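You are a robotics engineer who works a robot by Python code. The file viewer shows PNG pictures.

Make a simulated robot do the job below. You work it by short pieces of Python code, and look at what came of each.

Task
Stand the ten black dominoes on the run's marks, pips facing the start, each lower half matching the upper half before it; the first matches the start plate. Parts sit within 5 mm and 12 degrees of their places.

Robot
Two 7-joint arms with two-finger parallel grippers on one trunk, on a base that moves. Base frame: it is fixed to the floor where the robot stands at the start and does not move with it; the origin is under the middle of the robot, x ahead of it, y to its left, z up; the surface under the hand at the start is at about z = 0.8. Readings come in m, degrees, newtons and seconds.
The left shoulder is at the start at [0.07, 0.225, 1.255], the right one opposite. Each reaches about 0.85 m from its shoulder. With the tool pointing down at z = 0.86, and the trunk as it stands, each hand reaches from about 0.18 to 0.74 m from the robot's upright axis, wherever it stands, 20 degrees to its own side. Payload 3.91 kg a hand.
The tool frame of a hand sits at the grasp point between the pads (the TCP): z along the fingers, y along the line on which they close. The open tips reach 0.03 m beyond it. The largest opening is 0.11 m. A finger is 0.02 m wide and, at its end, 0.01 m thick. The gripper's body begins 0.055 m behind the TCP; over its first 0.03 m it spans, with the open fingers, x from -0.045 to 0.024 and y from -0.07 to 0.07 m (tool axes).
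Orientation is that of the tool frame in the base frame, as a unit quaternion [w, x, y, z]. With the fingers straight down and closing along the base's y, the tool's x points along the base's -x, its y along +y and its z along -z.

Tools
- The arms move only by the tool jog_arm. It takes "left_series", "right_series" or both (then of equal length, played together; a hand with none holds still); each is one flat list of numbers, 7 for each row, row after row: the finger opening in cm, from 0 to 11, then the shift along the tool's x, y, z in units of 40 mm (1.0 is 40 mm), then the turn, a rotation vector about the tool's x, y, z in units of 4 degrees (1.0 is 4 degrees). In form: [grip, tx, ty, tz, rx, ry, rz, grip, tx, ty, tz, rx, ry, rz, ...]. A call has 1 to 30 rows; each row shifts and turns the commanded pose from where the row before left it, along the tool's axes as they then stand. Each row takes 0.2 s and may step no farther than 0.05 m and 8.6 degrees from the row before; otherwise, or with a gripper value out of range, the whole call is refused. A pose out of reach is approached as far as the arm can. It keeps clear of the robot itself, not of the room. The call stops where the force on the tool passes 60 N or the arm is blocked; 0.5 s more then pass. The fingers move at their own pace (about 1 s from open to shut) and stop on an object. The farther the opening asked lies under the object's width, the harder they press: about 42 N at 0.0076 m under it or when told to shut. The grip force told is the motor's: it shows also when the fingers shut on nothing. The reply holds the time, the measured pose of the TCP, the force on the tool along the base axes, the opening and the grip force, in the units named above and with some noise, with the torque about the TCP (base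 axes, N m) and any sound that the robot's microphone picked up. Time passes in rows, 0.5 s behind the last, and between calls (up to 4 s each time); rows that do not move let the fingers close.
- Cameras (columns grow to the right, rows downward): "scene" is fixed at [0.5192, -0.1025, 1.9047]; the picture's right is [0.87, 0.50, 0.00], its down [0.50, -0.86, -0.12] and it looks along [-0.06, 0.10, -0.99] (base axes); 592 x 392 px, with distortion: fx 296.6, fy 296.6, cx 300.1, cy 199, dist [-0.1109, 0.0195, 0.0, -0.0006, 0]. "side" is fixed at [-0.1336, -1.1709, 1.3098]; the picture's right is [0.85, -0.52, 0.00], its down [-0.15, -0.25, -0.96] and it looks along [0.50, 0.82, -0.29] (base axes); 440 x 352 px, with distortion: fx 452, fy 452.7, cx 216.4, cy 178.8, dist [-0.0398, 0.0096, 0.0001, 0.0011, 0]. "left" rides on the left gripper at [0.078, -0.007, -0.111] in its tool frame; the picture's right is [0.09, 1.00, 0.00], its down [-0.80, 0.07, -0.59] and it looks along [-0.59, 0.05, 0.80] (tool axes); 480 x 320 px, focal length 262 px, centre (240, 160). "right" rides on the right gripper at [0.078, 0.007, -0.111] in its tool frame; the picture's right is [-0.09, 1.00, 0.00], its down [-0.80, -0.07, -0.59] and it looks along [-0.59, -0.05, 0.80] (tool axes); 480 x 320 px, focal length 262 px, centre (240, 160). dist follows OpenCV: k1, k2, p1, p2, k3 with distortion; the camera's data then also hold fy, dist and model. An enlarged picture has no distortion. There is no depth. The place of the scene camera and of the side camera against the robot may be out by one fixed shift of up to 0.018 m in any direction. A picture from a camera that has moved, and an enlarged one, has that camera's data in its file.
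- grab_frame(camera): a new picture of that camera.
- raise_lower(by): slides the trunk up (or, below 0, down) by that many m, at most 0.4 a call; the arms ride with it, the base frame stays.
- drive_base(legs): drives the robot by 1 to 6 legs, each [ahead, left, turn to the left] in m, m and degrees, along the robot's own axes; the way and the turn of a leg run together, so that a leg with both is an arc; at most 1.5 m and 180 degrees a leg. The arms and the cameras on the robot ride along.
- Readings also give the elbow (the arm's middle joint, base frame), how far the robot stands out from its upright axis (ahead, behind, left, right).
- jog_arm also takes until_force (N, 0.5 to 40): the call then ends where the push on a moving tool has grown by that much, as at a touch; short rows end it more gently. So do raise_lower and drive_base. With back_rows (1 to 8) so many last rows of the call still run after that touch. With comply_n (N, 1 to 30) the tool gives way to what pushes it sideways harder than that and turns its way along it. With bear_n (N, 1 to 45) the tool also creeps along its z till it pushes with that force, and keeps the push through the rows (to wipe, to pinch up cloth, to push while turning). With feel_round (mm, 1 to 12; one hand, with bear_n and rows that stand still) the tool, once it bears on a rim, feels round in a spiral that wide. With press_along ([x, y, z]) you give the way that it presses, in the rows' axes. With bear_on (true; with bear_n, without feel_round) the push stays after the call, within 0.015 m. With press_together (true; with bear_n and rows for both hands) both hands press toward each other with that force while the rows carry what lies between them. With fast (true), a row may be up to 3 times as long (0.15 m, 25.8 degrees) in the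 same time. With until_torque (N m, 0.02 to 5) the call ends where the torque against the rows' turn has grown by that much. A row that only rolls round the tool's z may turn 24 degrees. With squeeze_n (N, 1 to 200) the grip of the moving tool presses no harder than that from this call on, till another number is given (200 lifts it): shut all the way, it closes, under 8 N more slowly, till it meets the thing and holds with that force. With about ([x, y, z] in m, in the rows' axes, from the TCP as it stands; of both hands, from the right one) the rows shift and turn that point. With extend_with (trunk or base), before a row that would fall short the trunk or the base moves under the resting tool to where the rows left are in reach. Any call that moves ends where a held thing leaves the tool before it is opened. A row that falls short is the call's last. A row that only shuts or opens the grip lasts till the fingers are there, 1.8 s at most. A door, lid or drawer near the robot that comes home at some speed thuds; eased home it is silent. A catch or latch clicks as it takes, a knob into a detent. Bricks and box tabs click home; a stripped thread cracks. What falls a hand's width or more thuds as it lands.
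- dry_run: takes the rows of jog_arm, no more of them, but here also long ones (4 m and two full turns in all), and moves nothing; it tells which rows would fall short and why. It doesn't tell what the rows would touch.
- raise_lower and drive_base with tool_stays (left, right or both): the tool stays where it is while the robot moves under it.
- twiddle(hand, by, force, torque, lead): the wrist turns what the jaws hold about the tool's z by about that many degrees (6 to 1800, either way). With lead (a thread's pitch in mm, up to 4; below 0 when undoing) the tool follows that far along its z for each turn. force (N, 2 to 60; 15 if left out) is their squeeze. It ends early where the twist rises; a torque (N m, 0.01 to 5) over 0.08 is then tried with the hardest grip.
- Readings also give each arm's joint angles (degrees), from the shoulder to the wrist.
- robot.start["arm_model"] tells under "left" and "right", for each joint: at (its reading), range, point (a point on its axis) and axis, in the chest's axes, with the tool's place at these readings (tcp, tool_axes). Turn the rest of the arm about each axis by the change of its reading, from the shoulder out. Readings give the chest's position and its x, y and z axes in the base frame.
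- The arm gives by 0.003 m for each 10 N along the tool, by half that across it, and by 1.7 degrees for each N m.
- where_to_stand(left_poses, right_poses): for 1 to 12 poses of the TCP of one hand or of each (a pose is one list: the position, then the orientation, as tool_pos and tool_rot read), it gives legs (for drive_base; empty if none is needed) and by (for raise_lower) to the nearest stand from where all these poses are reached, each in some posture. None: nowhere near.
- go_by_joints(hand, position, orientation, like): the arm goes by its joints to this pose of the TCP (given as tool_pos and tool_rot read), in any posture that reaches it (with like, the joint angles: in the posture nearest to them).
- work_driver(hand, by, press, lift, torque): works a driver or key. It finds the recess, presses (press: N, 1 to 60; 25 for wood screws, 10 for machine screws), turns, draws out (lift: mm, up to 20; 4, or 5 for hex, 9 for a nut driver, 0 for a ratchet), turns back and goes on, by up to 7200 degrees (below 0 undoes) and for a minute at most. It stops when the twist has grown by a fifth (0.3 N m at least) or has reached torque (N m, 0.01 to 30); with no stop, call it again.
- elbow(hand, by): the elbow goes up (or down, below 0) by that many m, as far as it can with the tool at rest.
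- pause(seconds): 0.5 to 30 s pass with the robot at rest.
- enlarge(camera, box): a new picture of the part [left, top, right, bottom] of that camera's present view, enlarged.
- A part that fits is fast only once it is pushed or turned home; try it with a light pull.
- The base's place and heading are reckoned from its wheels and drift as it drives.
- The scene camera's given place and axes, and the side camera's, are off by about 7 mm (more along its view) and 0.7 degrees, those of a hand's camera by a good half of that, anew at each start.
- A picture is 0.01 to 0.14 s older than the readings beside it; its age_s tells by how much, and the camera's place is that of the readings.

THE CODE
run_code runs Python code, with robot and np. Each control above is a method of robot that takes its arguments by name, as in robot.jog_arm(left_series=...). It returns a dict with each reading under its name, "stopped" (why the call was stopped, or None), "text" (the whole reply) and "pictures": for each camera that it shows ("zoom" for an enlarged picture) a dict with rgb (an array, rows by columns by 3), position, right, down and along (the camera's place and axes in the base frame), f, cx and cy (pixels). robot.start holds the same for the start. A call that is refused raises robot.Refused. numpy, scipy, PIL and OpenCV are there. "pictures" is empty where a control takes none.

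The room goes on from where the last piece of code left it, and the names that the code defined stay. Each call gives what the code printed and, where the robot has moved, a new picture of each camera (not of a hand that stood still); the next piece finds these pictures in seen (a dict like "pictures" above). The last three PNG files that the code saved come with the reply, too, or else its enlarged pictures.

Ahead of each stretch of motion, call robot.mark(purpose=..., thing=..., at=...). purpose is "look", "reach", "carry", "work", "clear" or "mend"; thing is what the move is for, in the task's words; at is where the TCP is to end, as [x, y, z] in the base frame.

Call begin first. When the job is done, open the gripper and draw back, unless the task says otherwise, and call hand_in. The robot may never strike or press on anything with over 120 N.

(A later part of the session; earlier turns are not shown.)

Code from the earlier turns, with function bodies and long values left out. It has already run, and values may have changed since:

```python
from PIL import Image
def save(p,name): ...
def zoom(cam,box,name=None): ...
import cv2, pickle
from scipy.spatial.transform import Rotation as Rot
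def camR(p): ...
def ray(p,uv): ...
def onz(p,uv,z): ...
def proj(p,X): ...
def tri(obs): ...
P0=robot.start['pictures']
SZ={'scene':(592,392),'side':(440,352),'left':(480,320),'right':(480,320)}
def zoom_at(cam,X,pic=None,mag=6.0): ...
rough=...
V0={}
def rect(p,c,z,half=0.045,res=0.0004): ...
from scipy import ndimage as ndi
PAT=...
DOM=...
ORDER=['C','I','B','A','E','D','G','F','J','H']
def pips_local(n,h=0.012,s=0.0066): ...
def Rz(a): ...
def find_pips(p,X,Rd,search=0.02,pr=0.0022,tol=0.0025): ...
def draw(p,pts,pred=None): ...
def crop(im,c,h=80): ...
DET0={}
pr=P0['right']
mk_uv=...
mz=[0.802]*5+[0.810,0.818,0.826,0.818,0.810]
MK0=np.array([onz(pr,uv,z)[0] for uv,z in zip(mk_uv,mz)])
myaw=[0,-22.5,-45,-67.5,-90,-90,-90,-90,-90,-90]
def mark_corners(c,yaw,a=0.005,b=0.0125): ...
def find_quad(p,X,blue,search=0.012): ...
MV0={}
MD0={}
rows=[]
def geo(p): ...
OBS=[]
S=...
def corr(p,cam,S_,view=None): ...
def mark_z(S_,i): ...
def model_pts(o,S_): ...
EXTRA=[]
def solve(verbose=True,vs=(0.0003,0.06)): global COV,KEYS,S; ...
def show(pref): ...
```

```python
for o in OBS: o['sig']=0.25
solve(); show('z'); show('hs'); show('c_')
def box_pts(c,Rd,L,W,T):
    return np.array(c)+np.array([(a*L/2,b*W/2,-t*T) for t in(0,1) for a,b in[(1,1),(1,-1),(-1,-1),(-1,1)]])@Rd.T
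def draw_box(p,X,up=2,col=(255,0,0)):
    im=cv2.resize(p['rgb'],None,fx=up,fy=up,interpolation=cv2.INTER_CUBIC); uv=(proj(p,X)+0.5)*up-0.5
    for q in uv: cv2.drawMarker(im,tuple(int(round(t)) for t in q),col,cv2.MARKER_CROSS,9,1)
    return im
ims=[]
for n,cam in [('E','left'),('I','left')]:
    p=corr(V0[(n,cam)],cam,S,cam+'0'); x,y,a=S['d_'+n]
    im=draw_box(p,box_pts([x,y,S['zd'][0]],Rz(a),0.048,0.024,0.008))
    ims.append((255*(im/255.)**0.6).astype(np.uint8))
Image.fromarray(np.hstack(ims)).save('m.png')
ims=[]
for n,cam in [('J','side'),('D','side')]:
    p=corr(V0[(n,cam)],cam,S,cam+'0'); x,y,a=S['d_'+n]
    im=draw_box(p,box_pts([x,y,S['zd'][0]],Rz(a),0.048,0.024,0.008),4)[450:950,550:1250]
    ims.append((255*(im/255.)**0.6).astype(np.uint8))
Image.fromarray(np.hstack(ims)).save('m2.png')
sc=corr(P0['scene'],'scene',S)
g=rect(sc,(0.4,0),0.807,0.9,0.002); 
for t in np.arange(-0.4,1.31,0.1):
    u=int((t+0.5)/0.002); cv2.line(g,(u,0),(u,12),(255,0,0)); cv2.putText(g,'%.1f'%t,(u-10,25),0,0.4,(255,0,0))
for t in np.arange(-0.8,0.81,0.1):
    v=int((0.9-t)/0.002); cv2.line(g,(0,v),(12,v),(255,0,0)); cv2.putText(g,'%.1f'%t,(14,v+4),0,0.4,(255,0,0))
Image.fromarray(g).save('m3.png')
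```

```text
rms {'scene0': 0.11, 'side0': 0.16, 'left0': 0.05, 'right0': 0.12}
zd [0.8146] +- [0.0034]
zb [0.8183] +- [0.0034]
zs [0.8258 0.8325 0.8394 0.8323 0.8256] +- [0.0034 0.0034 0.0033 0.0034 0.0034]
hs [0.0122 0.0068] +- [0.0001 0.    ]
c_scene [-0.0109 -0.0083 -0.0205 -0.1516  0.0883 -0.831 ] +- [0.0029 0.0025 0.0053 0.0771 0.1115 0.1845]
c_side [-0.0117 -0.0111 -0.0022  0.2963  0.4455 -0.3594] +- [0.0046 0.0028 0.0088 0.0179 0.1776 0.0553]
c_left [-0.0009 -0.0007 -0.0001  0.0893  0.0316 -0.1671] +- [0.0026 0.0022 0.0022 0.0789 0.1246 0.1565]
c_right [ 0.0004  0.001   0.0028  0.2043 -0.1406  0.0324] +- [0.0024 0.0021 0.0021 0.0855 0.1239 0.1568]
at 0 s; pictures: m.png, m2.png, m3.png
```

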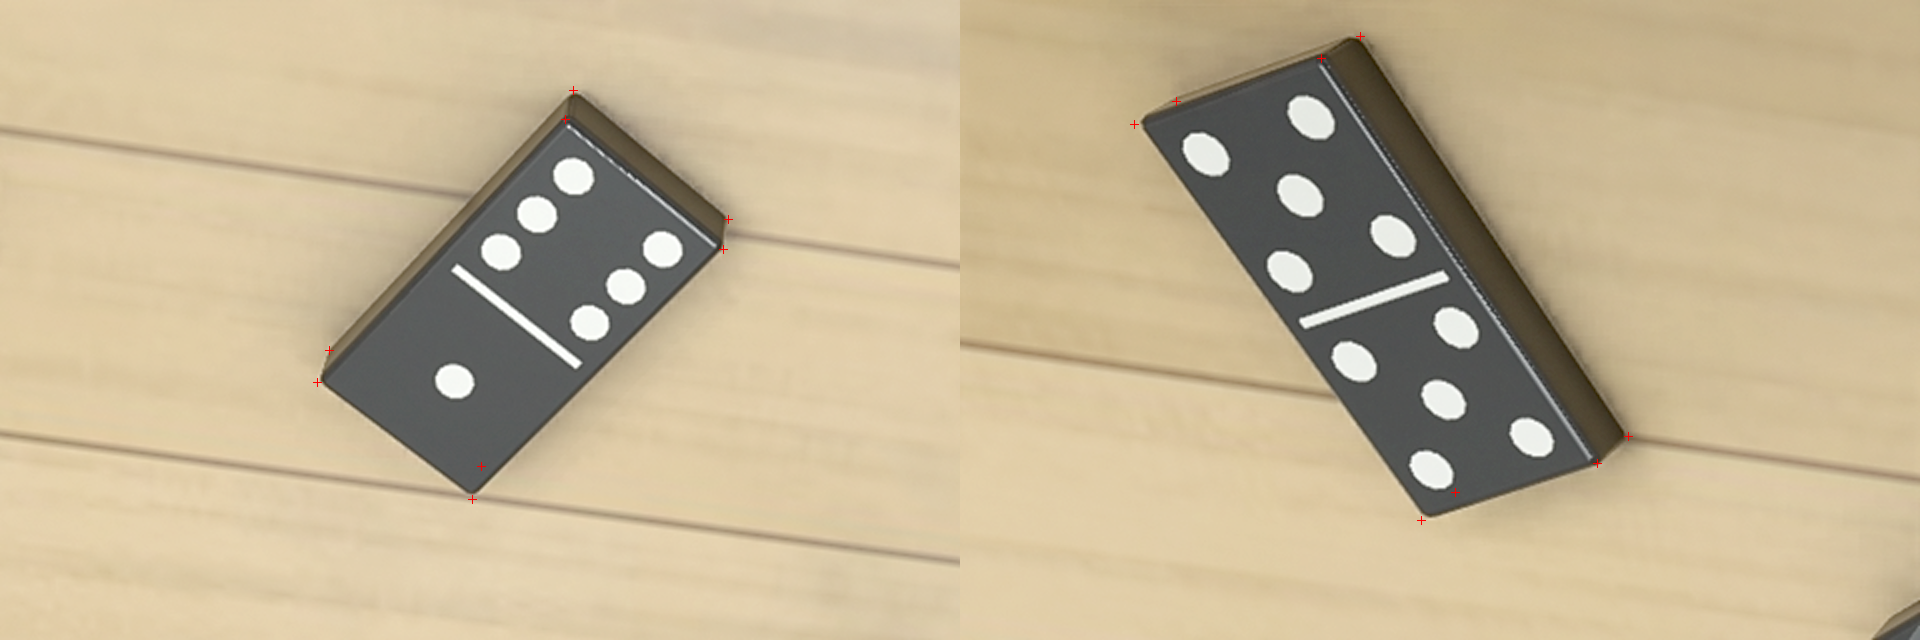

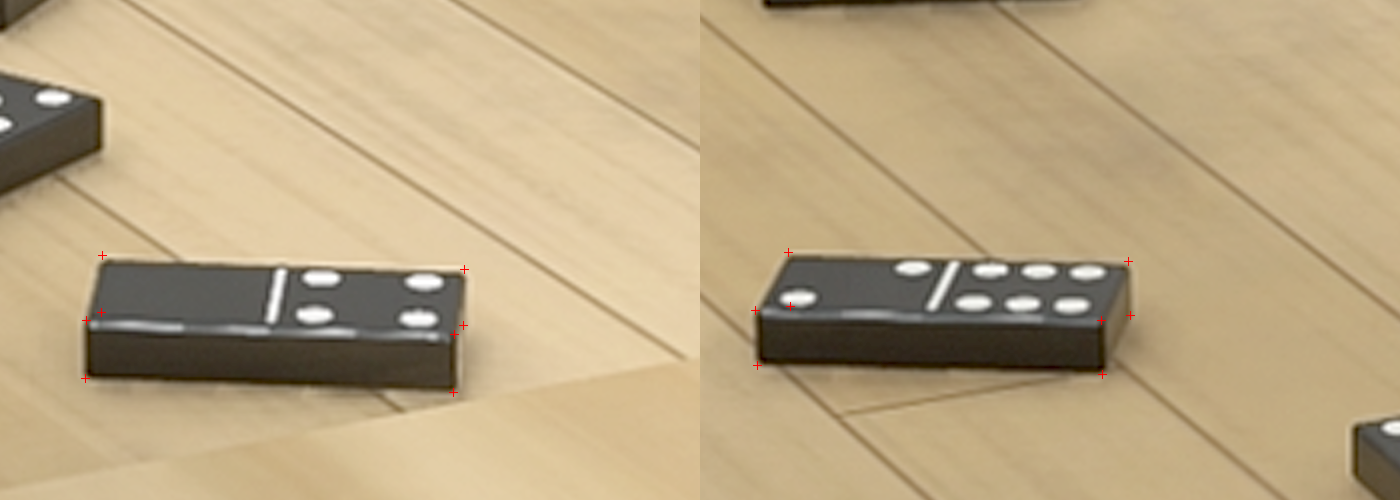

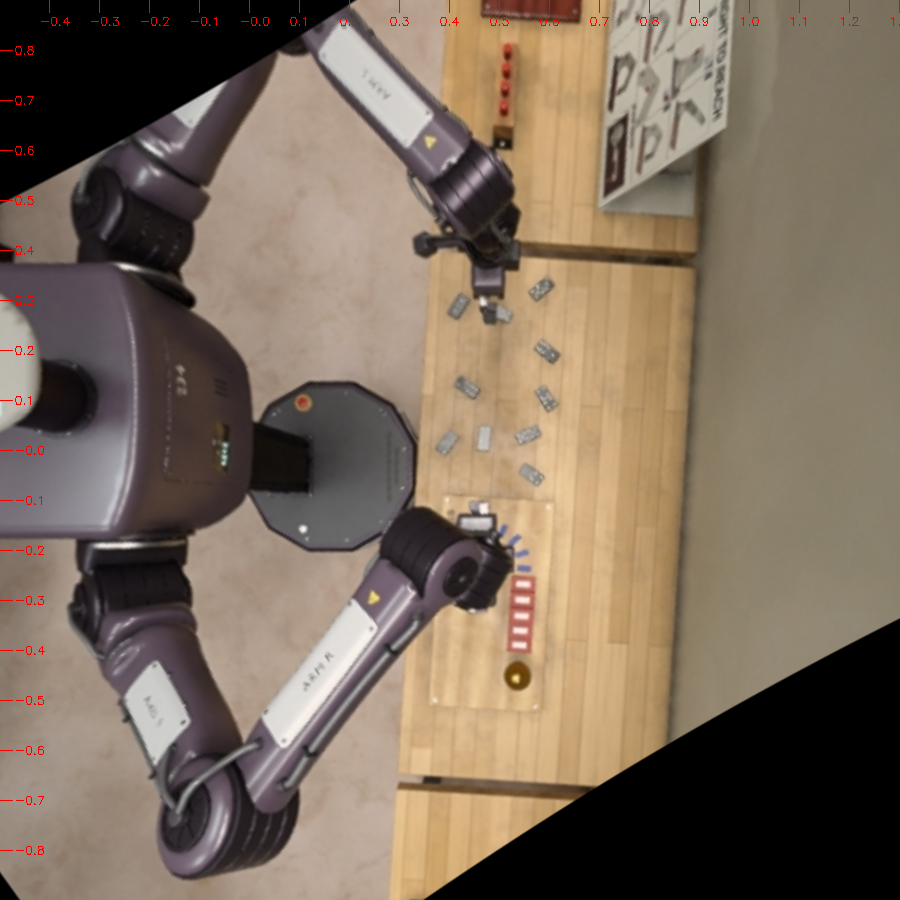

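```python
AM=robot.start['arm_model']
class Arm:
    def __init__(s,h):
        m=AM[h]; s.h=h; s.q0=np.radians(m['at']); s.lim=np.radians(m['range']); s.pt=np.array(m['point']); ax=np.array(m['axis']); s.ax=ax/np.linalg.norm(ax,axis=1)[:,None]
        s.tcp=np.array(m['tcp']); M=np.array(m['tool_axes']).T; U,_,Vt=np.linalg.svd(M); s.R0=U@Vt
        s.K=[np.array([[0,-a[2],a[1]],[a[2],0,-a[0]],[-a[1],a[0],0]]) for a in s.ax]; s.K2=[k@k for k in s.K]
    def fk(s,q):
        R=np.eye(3);t=np.zeros(3);P=np.empty((7,3));A=np.empty((7,3)); d=q-s.q0; sn=np.sin(d); cs=1-np.cos(d)
        for i in range(7):
            P[i]=R@s.pt[i]+t; A[i]=R@s.ax[i]
            Ri=np.eye(3)+sn[i]*s.K[i]+cs[i]*s.K2[i]; R=R@Ri; t=P[i]-R@s.pt[i]
        return R@s.tcp+t,R@s.R0,P,A
    def ik(s,p,R,q,it=60,null=0.0):
        q=q.copy(); mid=s.lim.mean(1); hw=(s.lim[:,1]-s.lim[:,0])/2
        for k in range(it):
            x,Rx,P,A=s.fk(q); e=np.r_[p-x,0.25*cv2.Rodrigues(R@Rx.T)[0].ravel()]
            n=np.linalg.norm(e)
            if n<2e-4 and (null==0 or k>it*0.6): return q,n
            J=np.vstack([np.cross(A,x-P).T,0.25*A.T])
            free=np.ones(7)
            for _ in range(2):
                Jf=J*free; Ji=Jf.T@np.linalg.inv(Jf@Jf.T+(1e-5+0.02*n*n)*np.eye(6)); dq=Ji@e
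                if null and k<it*0.6:
                    z=-null*((q-mid)/hw)**5*free; dq=dq+z-Ji@(Jf@z)
                hit=((q>=s.lim[:,1]-1e-9)&(dq>0))|((q<=s.lim[:,0]+1e-9)&(dq<0))
                if not hit.any(): break
                free=free*(~hit)
            m=np.abs(dq).max(); q=np.clip(q+dq*min(1,0.35/max(m,1e-9)),s.lim[:,0],s.lim[:,1])
        return q,n
    def margin(s,q): return np.degrees(np.minimum(q-s.lim[:,0],s.lim[:,1]-q))
ARM={h:Arm(h) for h in('left','right')}
def toolR(psi,th,camhigh):
    c,s_=np.cos(np.radians(th)),np.sin(np.radians(th))
    z=np.array([s_,0,-c]); x=np.array([c,0,s_])*(1 if camhigh else -1)
    return Rz(psi)@np.c_[x,np.cross(z,x),z]
L_,W_,T_=0.048,0.024,0.0075
def pick_pose(n,th,camhigh,rev=False,gu=0.008,clear=0.001,S_=None):
    S_=S_ or S; x,y,a=S_['d_'+n]; a=a+180*rev; Rd=Rz(a); zt=S_['zd'][0]-T_
    R=toolR(a+180,th,camhigh); corner=np.array([-0.01 if camhigh else 0.01,0,0.03])
    c=np.array([x,y,zt+clear])+Rd[:,0]*gu
    p=c-R@corner; cd=np.array([x,y,zt+T_/2])
    return p,R,(R.T@(cd-p),R.T@Rd)
def stand_R(yaw):
    t=Rz(yaw)[:,0]; u=np.array([0,0,1.]); n=-t; return np.c_[u,np.cross(n,u),n]
def place_pose(i,inh,S_=None):
    S_=S_ or S; x,y,a=S_['m_%d'%i]; Rd=stand_R(a); cd=np.array([x,y,mark_z(S_,i)+L_/2])
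    R=Rd@inh[1].T; return cd-R@inh[0],R
for h in ARM:
    x,R,P,A=ARM[h].fk(ARM[h].q0); print(h,P, np.linalg.norm(P[3]-P[1]),np.linalg.norm(P[5]-P[3]))
rng=np.random.default_rng(0)
def best_ik(h,p,R,chest,yaw=0,N=6):
    a=ARM[h]; pl=Rz(yaw).T@(p-chest); Rl=Rz(yaw).T@R; out=[]
    for k in range(N):
        q=a.q0.copy(); q[6]=np.radians([120,0,-120][k%3])
        if k>=3: q[:6]=np.radians([60,30,-40,70,0,0])
        q,e=a.ik(pl,Rl,q,it=50,null=0.5)
        if e<5e-4: out.append((a.margin(q).min(),q))
    return max(out,key=lambda t:t[0]) if out else (-1,None)
import time; t0=time.time()
ch=np.array([0.0046,0.0011,1.2545-0.1])
for i in range(9,-1,-1):
    n=ORDER[i]
    for h in ARM:
        s=''
        for rev in ([0,1] if DOM[n][0]==DOM[n][1] else [0]):
            for cam in(0,1):
                p,R,inh=pick_pose(n,45,cam,rev); p2,R2=place_pose(i,inh)
                s+=' | rev%d cam%d %4.0f %4.0f'%(rev,cam,best_ik(h,p,R,ch)[0],best_ik(h,p2,R2,ch)[0])
        print(i,n,h,s)
print(time.time()-t0)
```

```text
left [[ 0.0646  0.1545  0.0005]
 [ 0.0646  0.2245  0.0006]
 [ 0.1197  0.2918  0.0238]
 [ 0.264   0.4362  0.0768]
 [ 0.4668  0.2364  0.0531]
 [ 0.481   0.2479 -0.0197]
 [ 0.4814  0.2479 -0.0747]] 0.3006388032174157 0.30308107826124675
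right [[ 0.0646 -0.1555  0.0004]
 [ 0.0646 -0.2255  0.0004]
 [ 0.119  -0.2761  0.0512]
 [ 0.2593 -0.3796  0.17  ]
 [ 0.4339 -0.1538  0.1566]
 [ 0.4699 -0.1751  0.0944]
 [ 0.4703 -0.1751  0.0394]] 0.3006976222054308 0.3031302855209291
9 H left  | rev0 cam0   44   -1 | rev0 cam1   48   -1 | rev1 cam0   -1   -1 | rev1 cam1   -1   -1
9 H right  | rev0 cam0   -1    0 | rev0 cam1   -1    0 | rev1 cam0   -1    0 | rev1 cam1   -1    0
8 J left  | rev0 cam0   -1   -1 | rev0 cam1   -1   -1
8 J right  | rev0 cam0    0   -1 | rev0 cam1    0   -1
7 F left  | rev0 cam0   25    0 | rev0 cam1   25    0
7 F right  | rev0 cam0   -1   -1 | rev0 cam1   -1   -1
6 G left  | rev0 cam0   33    7 | rev0 cam1   41    6 | rev1 cam0   -1    7 | rev1 cam1   -1    6
6 G right  | rev0 cam0   -1   -1 | rev0 cam1   -1   -1 | rev1 cam0   39   -1 | rev1 cam1   41   -1
5 D left  | rev0 cam0   11   14 | rev0 cam1   11   13
5 D right  | rev0 cam0   -1   -1 | rev0 cam1   -1   -1
4 E left  | rev0 cam0   44   19 | rev0 cam1   44   19
4 E right  | rev0 cam0   -1   -1 | rev0 cam1   -1   -1
3 A left  | rev0 cam0    5   32 | rev0 cam1    5   32 | rev1 cam0    9   32 | rev1 cam1    3   32
3 A right  | rev0 cam0   21    0 | rev0 cam1   21    1 | rev1 cam0   -1    0 | rev1 cam1   -1    1
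2 B left  | rev0 cam0   23   36 | rev0 cam1   22   35
2 B right  | rev0 cam0   -1    4 | rev0 cam1   -1    6
1 I left  | rev0 cam0   20   30 | rev0 cam1   20   30 | rev1 cam0   -1   30 | rev1 cam1   -1   30
1 I right  | rev0 cam0   41   18 | rev0 cam1   41   18 | rev1 cam0   -1   18 | rev1 cam1   -1   18
0 C left  | rev0 cam0   30   22 | rev0 cam1   30   22
0 C right  | rev0 cam0    0   12 | rev0 cam1    0   12
15.12197756767273
at 0 s; pictures: none, as the robot has not moved
```

```python
import os; print(os.cpu_count())
def fkv(a,Q):
    N=len(Q); R=np.tile(np.eye(3),(N,1,1)); t=np.zeros((N,3)); P=np.empty((N,7,3));A=np.empty((N,7,3)); d=Q-a.q0; sn=np.sin(d); cs=1-np.cos(d)
    for i in range(7):
        P[:,i]=R@a.pt[i]+t; A[:,i]=R@a.ax[i]
        R=R@(np.eye(3)+sn[:,i,None,None]*a.K[i]+cs[:,i,None,None]*a.K2[i]); t=P[:,i]-R@a.pt[i]
    return R@a.tcp+t,R@a.R0,P,A
def ikv(a,p,R,Q,it=45,null=0.4):
    Q=Q.copy(); lo,hi=a.lim.T; mid=(lo+hi)/2; hw=(hi-lo)/2
    for k in range(it):
        x,Rx,P,A=fkv(a,Q); e=np.c_[p-x,0.25*Rot.from_matrix(R@Rx.transpose(0,2,1)).as_rotvec()]
        n=np.linalg.norm(e,axis=1)
        J=np.concatenate([np.cross(A,x[:,None]-P),0.25*A],2).transpose(0,2,1); free=np.ones_like(Q)
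        for _ in range(2):
            Jf=J*free[:,None]; G=Jf@Jf.transpose(0,2,1)+(1e-5+0.02*n*n)[:,None,None]*np.eye(6)
            z=(-null*((Q-mid)/hw)**5*free) if k<it-8 else 0*Q
            dq=z+(Jf.transpose(0,2,1)@np.linalg.solve(G,e[...,None]-Jf@z[...,None]))[...,0]
            free=free*~(((Q>=hi-1e-9)&(dq>0))|((Q<=lo+1e-9)&(dq<0)))
        m=np.abs(dq).max(1,keepdims=True); Q=np.clip(Q+dq*np.minimum(1,0.35/np.maximum(m,1e-9)),lo,hi)
    mg=np.degrees(np.minimum(Q-lo,hi-Q))[:,:6].min(1)
    return Q,np.where(n<6e-4,mg,-n*1000),P
import itertools
stands=np.array(list(itertools.product([0,0.05,0.1,0.15],[0,-0.1,-0.2,-0.3],[0,-20,20],[0.05,-0.05,-0.15])))
def evalst(h,p,R,stands):
    a=ARM[h]; Rs=np.array([Rz(y) for y in stands[:,2]]); ch=np.c_[stands[:,0]+0.0046,stands[:,1],1.2545+stands[:,3]]
    pl=np.einsum('nji,nj->ni',Rs,p-ch); Rl=Rs.transpose(0,2,1)@R; best=None
    a.lim[6]=[-20,20]
    for q in (a.q0,np.radians([60,30,-40,70,0,0,0])):
        Q,m,P=ikv(a,pl,Rl,np.tile(q,(len(pl),1))); best=m if best is None else np.maximum(best,m)
    a.lim[6]=np.radians([-172,172])
    return best
t0=time.time(); RES={}
for i in range(10):
    n=ORDER[i]
    for th in (25,35,45,55):
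        for rev in ([0,1] if DOM[n][0]==DOM[n][1] else [0]):
            p,R,inh=pick_pose(n,th,1,rev); p2,R2=place_pose(i,inh)
            RES[(i,th,rev)]=(evalst('left',p,R,stands),evalst('left',p2,R2,stands))
print(time.time()-t0)
per=np.array([np.max([np.minimum(*v) for k,v in RES.items() if k[0]==i],0) for i in range(10)])
sc_=per.min(0)
for j in np.argsort(-sc_)[:15]: print(stands[j],per[:,j].round(0))
print('without J'); sc2=np.delete(per,8,0).min(0)
for j in np.argsort(-sc2)[:10]: print(stands[j],per[:,j].round(0))
```

```text
2
48.732882499694824
[ 0.   -0.3   0.    0.05] [35. 38. 51. 54. 29. 45. 30. 18. 19. 37.]
[ 0.   -0.2   0.    0.05] [40. 42. 51. 44. 42. 40. 32. 22. 16. 22.]
[  0.     0.   -20.     0.05] [33. 35. 41. 31. 47. 31. 37. 32. 16. 13.]
[ 0.1  -0.3  20.    0.05] [38. 36. 47. 48. 35. 35. 28. 17. 12. 24.]
[  0.15  -0.1  -20.     0.05] [19. 24. 29. 38. 40. 25. 37. 39. 10. 40.]
[ 0.05 -0.3   0.    0.05] [35. 38. 46. 50. 41. 45. 29. 19. 10. 42.]
[ 0.05 -0.2   0.    0.05] [33. 36. 46. 40. 44. 37. 35. 21.  9. 31.]
[ 0.15 -0.1   0.   -0.05] [21. 17. 24. 11. 30.  9. 29. 25. 10. 29.]
[ 0.15 -0.2   0.   -0.05] [18. 10. 16. 13. 40. 20. 31. 17.  9. 37.]
[ 0.05 -0.1   0.    0.05] [37. 42. 48. 32. 37. 30. 29. 24.  9. 10.]
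[  0.    -0.1  -20.     0.05] [37. 37. 44. 32. 55. 37. 46. 31.  9. 39.]
[  0.1   -0.1  -20.     0.05] [21. 29. 32. 43. 44. 25. 39. 39.  9. 42.]
[  0.15  -0.2  -20.     0.05] [20. 20. 30. 35. 44. 28. 36. 36.  9. 43.]
[  0.15  -0.1  -20.    -0.05] [16. 10. 14. 20. 28.  9. 20. 21. 10. 25.]
[  0.1   -0.1  -20.    -0.05] [18. 13. 18. 26. 33. 13. 26. 28.  8. 31.]
without J
[  0.    -0.1  -20.     0.05] [37. 37. 44. 32. 55. 37. 46. 31.  9. 39.]
[  0.    -0.2  -20.     0.05] [29. 37. 43. 39. 58. 41. 47. 31.  4. 55.]
[  0.    -0.3  -20.     0.05] [28. 37. 46. 47. 51. 47. 44. 31.  6. 55.]
[  0.05  -0.2  -20.     0.05] [26. 33. 38. 34. 56. 36. 48. 36.  6. 56.]
[ 0.15 -0.2   0.    0.05] [27. 31. 35. 27. 51. 35. 42. 25.  8. 42.]
[ 0.15 -0.3   0.    0.05] [26. 30. 34. 39. 49. 41. 36. 25.  7. 49.]
[ 0.15 -0.1   0.    0.05] [25. 34. 35. 24. 43. 29. 37. 28.  5. 25.]
[  0.05  -0.1  -20.     0.05] [23. 34. 38. 39. 49. 30. 44. 36.  6. 44.]
[  0.1   -0.2  -20.     0.05] [23. 27. 33. 41. 50. 29. 43. 41.  8. 50.]
[ 0.1  -0.2   0.    0.05] [30. 31. 40. 32. 46. 34. 38. 23.  4. 38.]
at 0 s; pictures: none, as the robot has not moved
```

```python
stands=np.array(list(itertools.product([-0.04,0,0.04],[-0.15,-0.2,-0.25,-0.3],[0,-10],[0.0,0.04,0.08,0.12])))
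t0=time.time(); RES={}
for i in range(10):
    n=ORDER[i]
    for th in (25,30,35,45):
        if i!=8 and th in(25,30): continue
        for rev in ([0,1] if DOM[n][0]==DOM[n][1] else [0]):
            p,R,inh=pick_pose(n,th,1,rev); p2,R2=place_pose(i,inh)
            RES[(i,th,rev)]=(evalst('left',p,R,stands),evalst('left',p2,R2,stands))
per=np.array([np.max([np.minimum(*v) for k,v in RES.items() if k[0]==i],0) for i in range(10)])
sc_=per.min(0)
for j in np.argsort(-sc_)[:25]: print(stands[j],per[:,j].round(0),[tuple(int(t[j]) for t in RES[(8,th,0)]) for th in (25,30,35,45)])
print('trunk 0')
for j in [j for j in np.argsort(-sc_) if stands[j,3]==0][:6]: print(stands[j],per[:,j].round(0),[tuple(int(t[j]) for t in RES[(8,th,0)]) for th in (25,30,35,45)])
def quat(R): q=Rot.from_matrix(R).as_quat(); return [float(q[3]),*map(float,q[:3])]
poses=[]
for i,th in [(9,45),(8,28),(7,35),(0,45),(3,45)]:
    p,R,inh=pick_pose(ORDER[i],th,0); p2,R2=place_pose(i,inh); poses+= [[*map(float,p),*quat(R)],[*map(float,p2),*quat(R2)]]
print(robot.where_to_stand(left_poses=poses)['text'])
```

```text
[  0.04  -0.15 -10.     0.12] [31. 49. 54. 44. 50. 46. 44. 31. 23. 28.] [(23, 32), (20, 33), (-76, 34), (-49, 33)]
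[  0.04  -0.2  -10.     0.12] [36. 47. 52. 47. 52. 46. 46. 28. 23. 37.] [(22, 41), (20, 42), (17, 43), (-37, 42)]
[  0.04  -0.3  -10.     0.12] [37. 44. 50. 58. 37. 50. 42. 25. 23. 46.] [(22, 55), (22, 55), (19, 52), (-23, 45)]
[  0.    -0.25 -10.     0.12] [42. 49. 57. 56. 38. 48. 41. 24. 22. 39.] [(22, 38), (-4, 43), (-20, 44), (-52, 43)]
[ 0.04 -0.25  0.    0.12] [43. 49. 57. 54. 41. 44. 36. 22. 22. 29.] [(22, 31), (-2, 33), (-21, 34), (-54, 34)]
[  0.04  -0.25 -10.     0.12] [39. 45. 51. 51. 51. 51. 44. 27. 22. 46.] [(21, 48), (21, 49), (18, 50), (-28, 45)]
[  0.    -0.25 -10.     0.08] [38. 40. 49. 49. 47. 48. 37. 22. 20. 45.] [(20, 48), (17, 49), (13, 49), (-32, 42)]
[  0.    -0.2  -10.     0.08] [39. 42. 49. 44. 48. 42. 40. 24. 20. 37.] [(20, 41), (17, 42), (-70, 42), (-41, 41)]
[ 0.04 -0.3   0.    0.12] [42. 48. 47. 61. 23. 44. 36. 20. 23. 33.] [(22, 38), (14, 40), (-15, 41), (-48, 40)]
[  0.    -0.2  -10.     0.12] [43. 51. 58. 51. 44. 46. 43. 26. 20. 30.] [(20, 31), (-10, 35), (-27, 36), (-60, 36)]
[  0.    -0.15 -10.     0.08] [32. 45. 51. 41. 49. 41. 42. 25. 20. 27.] [(20, 32), (7, 33), (-18, 33), (-53, 32)]
[  0.    -0.3  -10.     0.08] [36. 40. 49. 55. 34. 46. 35. 20. 21. 43.] [(21, 54), (18, 52), (16, 48), (-32, 41)]
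[ 0.04 -0.25  0.    0.08] [39. 40. 49. 47. 43. 44. 33. 20. 20. 35.] [(19, 38), (17, 39), (12, 39), (-39, 38)]
[ 0.   -0.3   0.    0.08] [39. 44. 47. 58. 20. 41. 32. 20. 19. 28.] [(19, 37), (-11, 38), (-27, 39), (-58, 37)]
[ 0.04 -0.2   0.    0.08] [37. 42. 50. 43. 44. 41. 36. 22. 19. 26.] [(18, 30), (16, 31), (-15, 31), (-49, 30)]
[ 0.04 -0.3   0.    0.08] [37. 39. 49. 53. 37. 42. 30. 18. 20. 42.] [(20, 45), (18, 46), (15, 44), (-28, 39)]
[  0.    -0.3  -10.     0.12] [40. 48. 42. 63. 18. 48. 40. 23. 23. 30.] [(22, 42), (12, 46), (-21, 50), (-47, 43)]
[ -0.04  -0.25 -10.     0.04] [35. 38. 48. 49. 43. 44. 32. 18. 18. 43.] [(17, 47), (16, 47), (-19, 45), (-46, 38)]
[ 0.   -0.25  0.    0.04] [36. 38. 49. 47. 40. 41. 29. 18. 17. 32.] [(17, 36), (15, 37), (-14, 37), (-48, 35)]
[ -0.04  -0.2  -10.     0.04] [37. 39. 49. 44. 45. 41. 35. 20. 17. 35.] [(17, 39), (-4, 40), (-22, 40), (-54, 38)]
[ 0.   -0.2   0.    0.04] [38. 40. 49. 41. 42. 39. 32. 20. 17. 23.] [(16, 28), (-6, 29), (-24, 29), (-57, 27)]
[ 0.04 -0.2   0.    0.12] [42. 51. 57. 50. 40. 38. 35. 23. 17. 19.] [(16, 23), (-12, 24), (-30, 25), (-63, 25)]
[ -0.04  -0.3  -10.     0.04] [33. 37. 49. 55. 27. 42. 30. 16. 18. 35.] [(18, 50), (16, 48), (-9, 44), (-46, 38)]
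[ -0.04  -0.15 -10.     0.04] [40. 41. 51. 40. 46. 38. 37. 22. 16. 24.] [(15, 30), (-15, 31), (-33, 31), (-65, 28)]
[ 0.   -0.3   0.    0.04] [34. 37. 49. 52. 32. 39. 27. 15. 18. 38.] [(18, 43), (15, 44), (-8, 42), (-41, 36)]
trunk 0
[ 0.  -0.3  0.   0. ] [26. 30. 42. 46. 37. 38. 24. 13. 13. 36.] [(12, 48), (10, 44), (8, 41), (-25, 35)]
[-0.04 -0.3   0.    0.  ] [31. 36. 49. 42. 25. 37. 25. 13. 17. 29.] [(16, 39), (-17, 40), (-28, 39), (-58, 34)]
[ -0.04  -0.25 -10.     0.  ] [29. 31. 42. 43. 41. 40. 28. 15. 12. 40.] [(12, 52), (9, 48), (9, 44), (-27, 37)]
[ -0.04  -0.15 -10.     0.  ] [36. 35. 46. 27. 44. 32. 35. 20. 12. 30.] [(12, 36), (11, 36), (-17, 36), (-45, 33)]
[ 0.   -0.15  0.    0.  ] [37. 36. 46. 31. 41. 30. 32. 20. 12. 18.] [(12, 25), (-1, 25), (-26, 24), (-53, 21)]
[ -0.04  -0.3  -10.     0.  ] [26. 30. 43. 49. 36. 41. 25. 12. 13. 37.] [(13, 51), (10, 47), (8, 43), (-30, 36)]
legs: [[0.15, -0.15, 0.0]]
by: 0.0
at 0 s; pictures: scene, side
```

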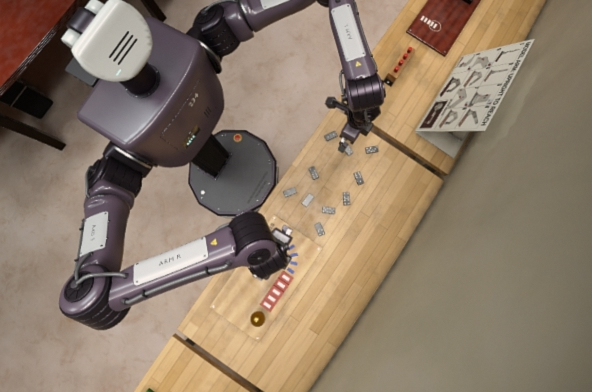

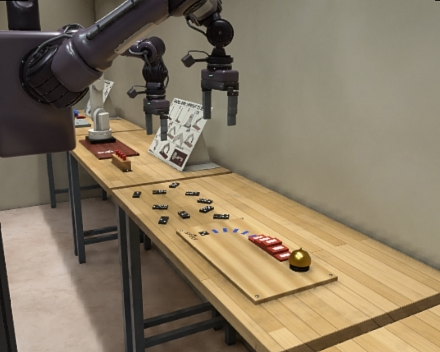

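```python
R0=np.diag([-1.,1,-1])
def dec(R):
    z=R[:,2]; ax=np.cross([0,0,-1],z); s=np.linalg.norm(ax); w=ax/s*np.arctan2(s,-z[2]) if s>1e-9 else np.zeros(3)
    M=Rot.from_rotvec(-w).as_matrix()@R@R0.T
    return w,np.degrees(np.arctan2(M[1,0],M[0,0]))
def comp(w,g): return Rot.from_rotvec(w).as_matrix()@Rz(g)@R0
ST=np.array([0.03,-0.25,-10,0.06])
def toch(p,R,st): return Rz(st[2]).T@(p-np.array([st[0]+0.0046,st[1],1.2545+st[3]])),Rz(st[2]).T@R
a=ARM['left']
def solve_pose(p,R,g,st):
    # follow the straight swing/twist way from the start posture, so that the roll is unwrapped
    x0,Rs,_,_=a.fk(a.q0); pl,Rl=toch(p,R,st); w1,_=dec(Rl); g1=g-st[2]; q=a.q0.copy(); a.lim[6]=[-20,20]
    for s in np.linspace(0,1,14)[1:]: q,e=a.ik(x0+(pl-x0)*s,comp(w1*s,g1*s),q,it=14,null=0.4)
    q,e=a.ik(pl,Rl,q,it=50,null=0.4); a.lim[6]=np.radians([-172,172])
    return np.degrees(q),e
for i in range(9,-1,-1):
    n=ORDER[i]
    for th in ([28] if n=='J' else [35,45]):
        for rev in ([0,1] if DOM[n][0]==DOM[n][1] else [0]):
            p,R,inh=pick_pose(n,th,0,rev); p2,R2=place_pose(i,inh); s=''
            for pp,RR in((p,R),(p2,R2)):
                g=dec(RR)[1]; g=(g+330)%360-330; q,e=solve_pose(pp,RR,g,ST); s+=' | g %5.0f q %s e %.0f'%(g,q.round(0),e*1000)
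            print(i,n,th,'rev',rev,s)
```

```text
9 H 35 rev 0  | g   -56 q [ 33.  70. -65.  69. -35.  23.  40.] e 0 | g  -274 q [  47.   27.  -75.   68.  -38.   16. -149.] e 0
9 H 35 rev 1  | g  -236 q [  72.   13. -147.   25.  -76.   30. -117.] e 18 | g  -274 q [  47.   27.  -75.   68.  -38.   16. -149.] e 0
9 H 45 rev 0  | g   -56 q [ 27.  70. -63.  65. -24.  34.  41.] e 0 | g  -274 q [  52.   26.  -77.   71.  -44.    6. -144.] e 0
9 H 45 rev 1  | g  -236 q [  71.   10. -147.   26.  -80.   28. -117.] e 51 | g  -274 q [  52.   26.  -77.   71.  -44.    6. -144.] e 0
8 J 28 rev 0  | g  -216 q [  74.    4. -146.   28.  -76.   42.  -90.] e 0 | g  -274 q [  45.   32.  -74.   68.  -35.   26. -151.] e 0
7 F 35 rev 0  | g  -126 q [ 51.  70. -89.  85. -62.  24. -16.] e 0 | g  -274 q [  47.   37.  -74.   74.  -40.   20. -149.] e 0
7 F 45 rev 0  | g  -126 q [ 57.  64. -99.  73. -64.  40. -22.] e 0 | g  -274 q [  52.   36.  -77.   78.  -45.   10. -144.] e 0
6 G 35 rev 0  | g   -96 q [ 38.  73. -74.  82. -50.  26.   9.] e 0 | g  -274 q [  47.   40.  -74.   74.  -40.   22. -151.] e 0
6 G 35 rev 1  | g  -276 q [  77.   33. -126.   90.  -81.  -25. -109.] e 0 | g  -274 q [  47.   40.  -74.   74.  -40.   22. -151.] e 0
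6 G 45 rev 0  | g   -96 q [ 39.  70. -77.  73. -49.  40.   4.] e 0 | g  -274 q [  51.   39.  -77.   78.  -45.   12. -146.] e 0
6 G 45 rev 1  | g  -276 q [  78.   19. -136.   83.  -84.  -18. -101.] e 0 | g  -274 q [  51.   39.  -77.   78.  -45.   12. -146.] e 0
5 D 35 rev 0  | g   -35 q [  3.  95. -71. 103.  11.   5.  69.] e 0 | g  -274 q [  46.   43.  -74.   73.  -41.   25. -153.] e 0
5 D 45 rev 0  | g   -35 q [ -3.  91. -73.  98.  28.  11.  69.] e 0 | g  -274 q [  50.   43.  -76.   78.  -45.   15. -149.] e 0
4 E 35 rev 0  | g   -39 q [ 27.  74. -63.  64. -25.  24.  54.] e 0 | g  -274 q [  46.   45.  -75.   71.  -41.   29. -155.] e 0
4 E 45 rev 0  | g   -39 q [ 19.  74. -62.  62.  -8.  33.  59.] e 0 | g  -274 q [  50.   45.  -76.   77.  -45.   17. -151.] e 0
3 A 35 rev 0  | g  -302 q [  10.   92.  -69.  103.  -20.  -42. -201.] e 0 | g  -252 q [  29.   56.  -66.   90.  -21.   12. -139.] e 0
3 A 35 rev 1  | g  -122 q [  58.   54. -144.   22.  -38.   84.  -27.] e 0 | g  -252 q [  29.   56.  -66.   90.  -21.   12. -139.] e 0
3 A 45 rev 0  | g  -302 q [   7.   88.  -70.  104.   -8.  -56. -208.] e 0 | g  -252 q [  35.   56.  -67.   93.  -30.    2. -136.] e 0
3 A 45 rev 1  | g  -122 q [  37.   51. -129.    3.   -0.  103.    6.] e 39 | g  -252 q [  35.   56.  -67.   93.  -30.    2. -136.] e 0
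2 B 35 rev 0  | g   -23 q [  7.  89. -69.  76.   6.  21.  80.] e 0 | g  -229 q [  17.   62.  -66.  104.    3.   -8. -129.] e 0
2 B 45 rev 0  | g   -23 q [  0.  86. -70.  72.  26.  23.  86.] e 0 | g  -229 q [  23.   62.  -66.  107.  -12.  -17. -123.] e 0
1 I 35 rev 0  | g    22 q [ 28.  66. -68. 103. -24. -54. 123.] e 0 | g  -206 q [   8.   58.  -69.  111.   28.  -29. -132.] e 0
1 I 35 rev 1  | g  -158 q [  71.   19. -147.   22.  -65.   74.  -48.] e 46 | g  -206 q [   8.   58.  -69.  111.   28.  -29. -132.] e 0
1 I 45 rev 0  | g    22 q [ 21.  64. -72. 104.  11. -60.  98.] e 0 | g  -206 q [  15.   61.  -70.  115.   10.  -39. -119.] e 0
1 I 45 rev 1  | g  -158 q [  70.   19. -147.   21.  -59.   84.  -42.] e 87 | g  -206 q [  15.   61.  -70.  115.   10.  -39. -119.] e 0
0 C 35 rev 0  | g  -319 q [  28.   77.  -66.   73.  -23.  -24. -233.] e 0 | g  -184 q [  -9.   38.  -59.  111.   56.  -37. -155.] e 0
0 C 45 rev 0  | g  -319 q [  21.   77.  -67.   77.   -8.  -33. -235.] e 0 | g  -184 q [  14.   50.  -80.  115.   48.  -58. -134.] e 0
at 0 s; pictures: none, as the robot has not moved
```

```python
PLAN={9:(40,0,0),8:(28,0,0),7:(35,0,0),6:(40,0,0),5:(43,1,0),4:(40,0,0),3:(43,1,0),2:(40,0,0),1:(43,1,0),0:(45,1,0)}  # tilt, camera high, reversed
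GAM={9:(-56,-274),8:(-216,-274),7:(-126,-274),6:(-96,-274),5:(-215,-94),4:(-39,-274),3:(-122,-72),2:(-23,-229),1:(-158,-26),0:(-139,-4)}
def near(g,ref): return g+360*np.round((ref-g)/360)
def Rq(q): return Rot.from_quat([q[1],q[2],q[3],q[0]]).as_matrix()
def rows_from(p,R,poses,grips):
    out=[]
    for (p2,R2),g in zip(poses,grips):
        out+=[float(g),*map(float,R.T@(p2-p)/0.04),*map(float,np.degrees(Rot.from_matrix(R.T@R2).as_rotvec())/4)]; p,R=p2,R2
    return out
def key(i):
    th,cam,rev=PLAN[i]; p,R,inh=pick_pose(ORDER[i],th,cam,rev); p2,R2=place_pose(i,inh)
    return (p,R,near(dec(R)[1],GAM[i][0])),(p2,R2,near(dec(R2)[1],GAM[i][1]))
def coarse(keys,st,p0,Rs,g0,per=3):
    poses=[]; pc,wc,gc=p0,dec(Rs)[0],g0
    for p,R,g in keys:
        pl=Rz(st[2]).T@(p-np.array([st[0],st[1],st[3]])); w=Rz(st[2]).T@dec(R)[0]; g=g-st[2]
        for s in np.linspace(0,1,per+1)[1:]: poses.append((pc+(pl-pc)*s+[0,0,0.07*np.sin(np.pi*s)],comp(wc+(w-wc)*s,gc+(g-gc)*s)))
        pc,wc,gc=pl,w,g
    return poses
p0=np.array(robot.start['left_tool_pos']); Rs=Rq(robot.start['left_tool_rot'])
print(robot.start['left_tool_pos'],robot.start['left_tool_rot'])
for st in ([0.03,-0.25,-10,0.06],[0.0,-0.28,0,0],[0.02,-0.27,0,0.05],[0.0,-0.25,-10,0.0]):
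    ks=[*key(9),*key(8),*key(7)]
    ps=coarse(ks,st,p0,Rs,0,4)
    try: print(st,robot.dry_run(left_series=rows_from(p0,Rs,ps,[4]*len(ps)))['text'])
    except robot.Refused as e: print(st,'refused',e)
```

```text
[0.4918, 0.2487, 1.0397] [0.0, 0.0, 1.0, -0.001]
[0.03, -0.25, -10, 0.06] every row is in reach
[0.0, -0.28, 0, 0] left hand would fall short: row 12, 13 (row 12: joint 3 at its end (1 is at the shoulder); short by 0.054 m and 13.0 degrees; another posture of the arm reaches the last pose; with extend_with the robot looks for a place from which the rows are in reach)
[0.02, -0.27, 0, 0.05] left hand would fall short: row 12, 13 (row 12: joint 3 at its end (1 is at the shoulder); short by 0.048 m and 12.0 degrees; another posture of the arm reaches the last pose; with extend_with the robot looks for a place from which the rows are in reach)
[0.0, -0.25, -10, 0.0] left hand would fall short: row 12 (row 12: joint 3, 5 at its end (1 is at the shoulder); short by 0.004 m and 1.0 degrees; another posture of the arm reaches the last pose; with extend_with the robot looks for a place from which the rows are in reach)
at 0 s; pictures: scene, side
```

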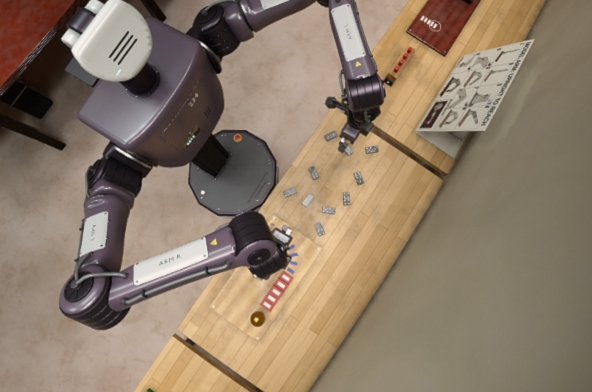

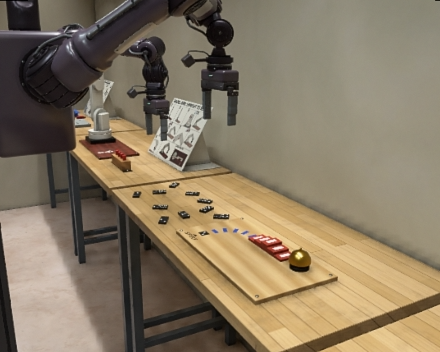

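```python
def dry(ks,st,per=4):
    ps=coarse(ks,st,p0,Rs,0,per)
    try: return robot.dry_run(left_series=rows_from(p0,Rs,ps,[4]*len(ps)))['text'][:170]
    except robot.Refused as e: return 'refused '+str(e)
def up(k,dz): return (k[0]+[0,0,dz],k[1],k[2])
for st in ([0.03,-0.25,-10,0.06],[0.04,-0.25,-12,0.05],[0.04,-0.22,-15,0.0],[0.05,-0.25,-10,0.09]):
    print(st)
    for th in (28,33,38):
        PLAN[8]=(th,0,0); print('  J',th,dry([*key(9),up(key(8)[0],0.04),key(8)[0],up(key(8)[0],0.06),key(8)[1]],st))
    PLAN[8]=(28,0,0)
    for i in (7,6,5,4,3,2,1,0): print('  ',i,dry([key(i+1)[1],up(key(i)[0],0.04),key(i)[0],up(key(i)[1],0.04),key(i)[1]],st))
```

```text
[0.03, -0.25, -10, 0.06]
  J 28 every row is in reach
  J 33 left hand would fall short: row 12, 13, 14, 15, 16, 17, 20 (row 12: joint 3, 5 at its end (1 is at the shoulder); short by 0.009 m and 3.0 degrees; another posture of the
  J 38 left hand would fall short: row 12, 13, 14, 15, 16, 17, 18, 19, 20, 21 (row 12: joint 3, 5 at its end (1 is at the shoulder); short by 0.041 m and 11.0 degrees; another p
   7 every row is in reach
   6 every row is in reach
   5 every row is in reach
   4 every row is in reach
   3 every row is in reach
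   2 every row is in reach
   1 every row is in reach
   0 every row is in reach
[0.04, -0.25, -12, 0.05]
  J 28 every row is in reach
  J 33 every row is in reach
  J 38 left hand would fall short: row 12, 13, 14, 15, 16, 17, 18, 19, 20 (row 12: joint 3, 5 at its end (1 is at the shoulder); short by 0.019 m and 6.0 degrees; another postur
   7 every row is in reach
   6 every row is in reach
   5 every row is in reach
   4 every row is in reach
   3 every row is in reach
   2 every row is in reach
   1 every row is in reach
   0 every row is in reach
[0.04, -0.22, -15, 0.0]
  J 28 every row is in reach
  J 33 every row is in reach
  J 38 left hand would fall short: row 12, 13, 14, 15, 16, 17, 18, 19, 20 (row 12: joint 3, 5 at its end (1 is at the shoulder); short by 0.017 m and 5.0 degrees; another postur
   7 every row is in reach
   6 every row is in reach
   5 every row is in reach
   4 every row is in reach
   3 every row is in reach
   2 every row is in reach
   1 every row is in reach
   0 every row is in reach
[0.05, -0.25, -10, 0.09]
  J 28 every row is in reach
  J 33 left hand would fall short: row 16 (row 16: joint 3, 5 at its end (1 is at the shoulder); short by 0.035 m and 0.0 degrees; another posture of the arm reaches the last po
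  J 38 left hand would fall short: row 12, 13, 14, 15, 16, 17, 18, 19, 20 (row 12: joint 3, 5 at its end (1 is at the shoulder); short by 0.028 m and 8.0 degrees; another postur
   7 every row is in reach
   6 every row is in reach
   5 every row is in reach
   4 every row is in reach
   3 every row is in reach
   2 every row is in reach
   1 every row is in reach
   0 every row is in reach
at 0 s; pictures: scene, side
```

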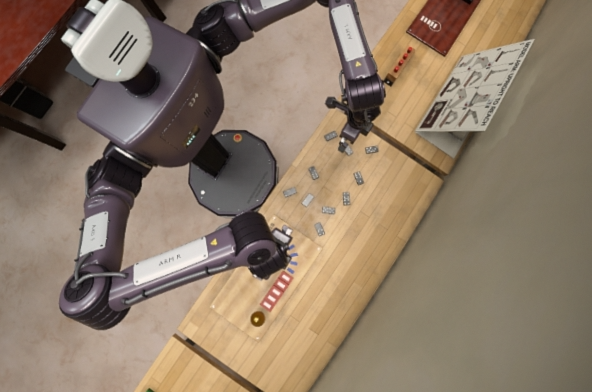

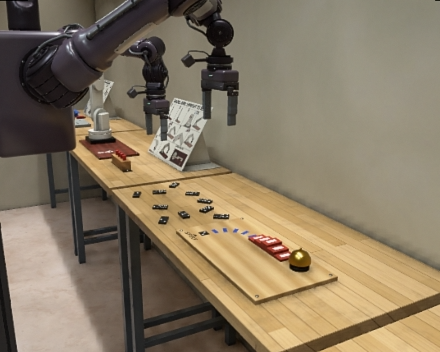

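```python
robot.mark(purpose='reach',thing='the 4-4 domino',at=[0.579,-0.107,1.04])
r=robot.drive_base(legs=[[0.066,-0.214,-15.0]])
print(r['text']); LAST=r
```

```text
t: 2.3
left_tool_pos: [0.5768, -0.1097, 1.0413]
left_tool_rot: [-0.002, 0.132, 0.991, 0.0]
left_ft_force: [0.4, 0.5, 0.3]
left_torque: [0.0, -0.01, 0.0]
left_opening: 0.1101
left_finger_force: 0.1
left_joint angles: [112.5, 48.2, -110.7, 100.1, -83.8, 13.9, 139.9]
left_elbow: [0.4105, 0.1299, 1.328]
right_tool_pos: [0.4573, -0.5153, 1.1554]
right_tool_rot: [-0.001, 0.132, 0.991, 0.0]
right_ft_force: [0.2, -0.6, 0.7]
right_torque: [-0.02, 0.0, -0.02]
right_opening: 0.1102
right_finger_force: 0.1
right_joint angles: [132.8, 34.2, -117.0, 99.8, -83.8, 33.6, 149.0]
right_elbow: [0.1911, -0.6569, 1.4243]
trunk travel left (down, up): [-0.75, 0.19]
robot x, y, heading: [0.0396, -0.2205, -15.0]
stands out: [0.545, 0.265, 0.512, 0.456]
chest position: [0.0426, -0.2222, 1.2553]
chest axes: [[0.9656, -0.2599, -0.0044], [0.2599, 0.9656, 0.0002], [0.0042, -0.0014, 1.0]]
at 2 s; pictures: scene, right, left, side
```

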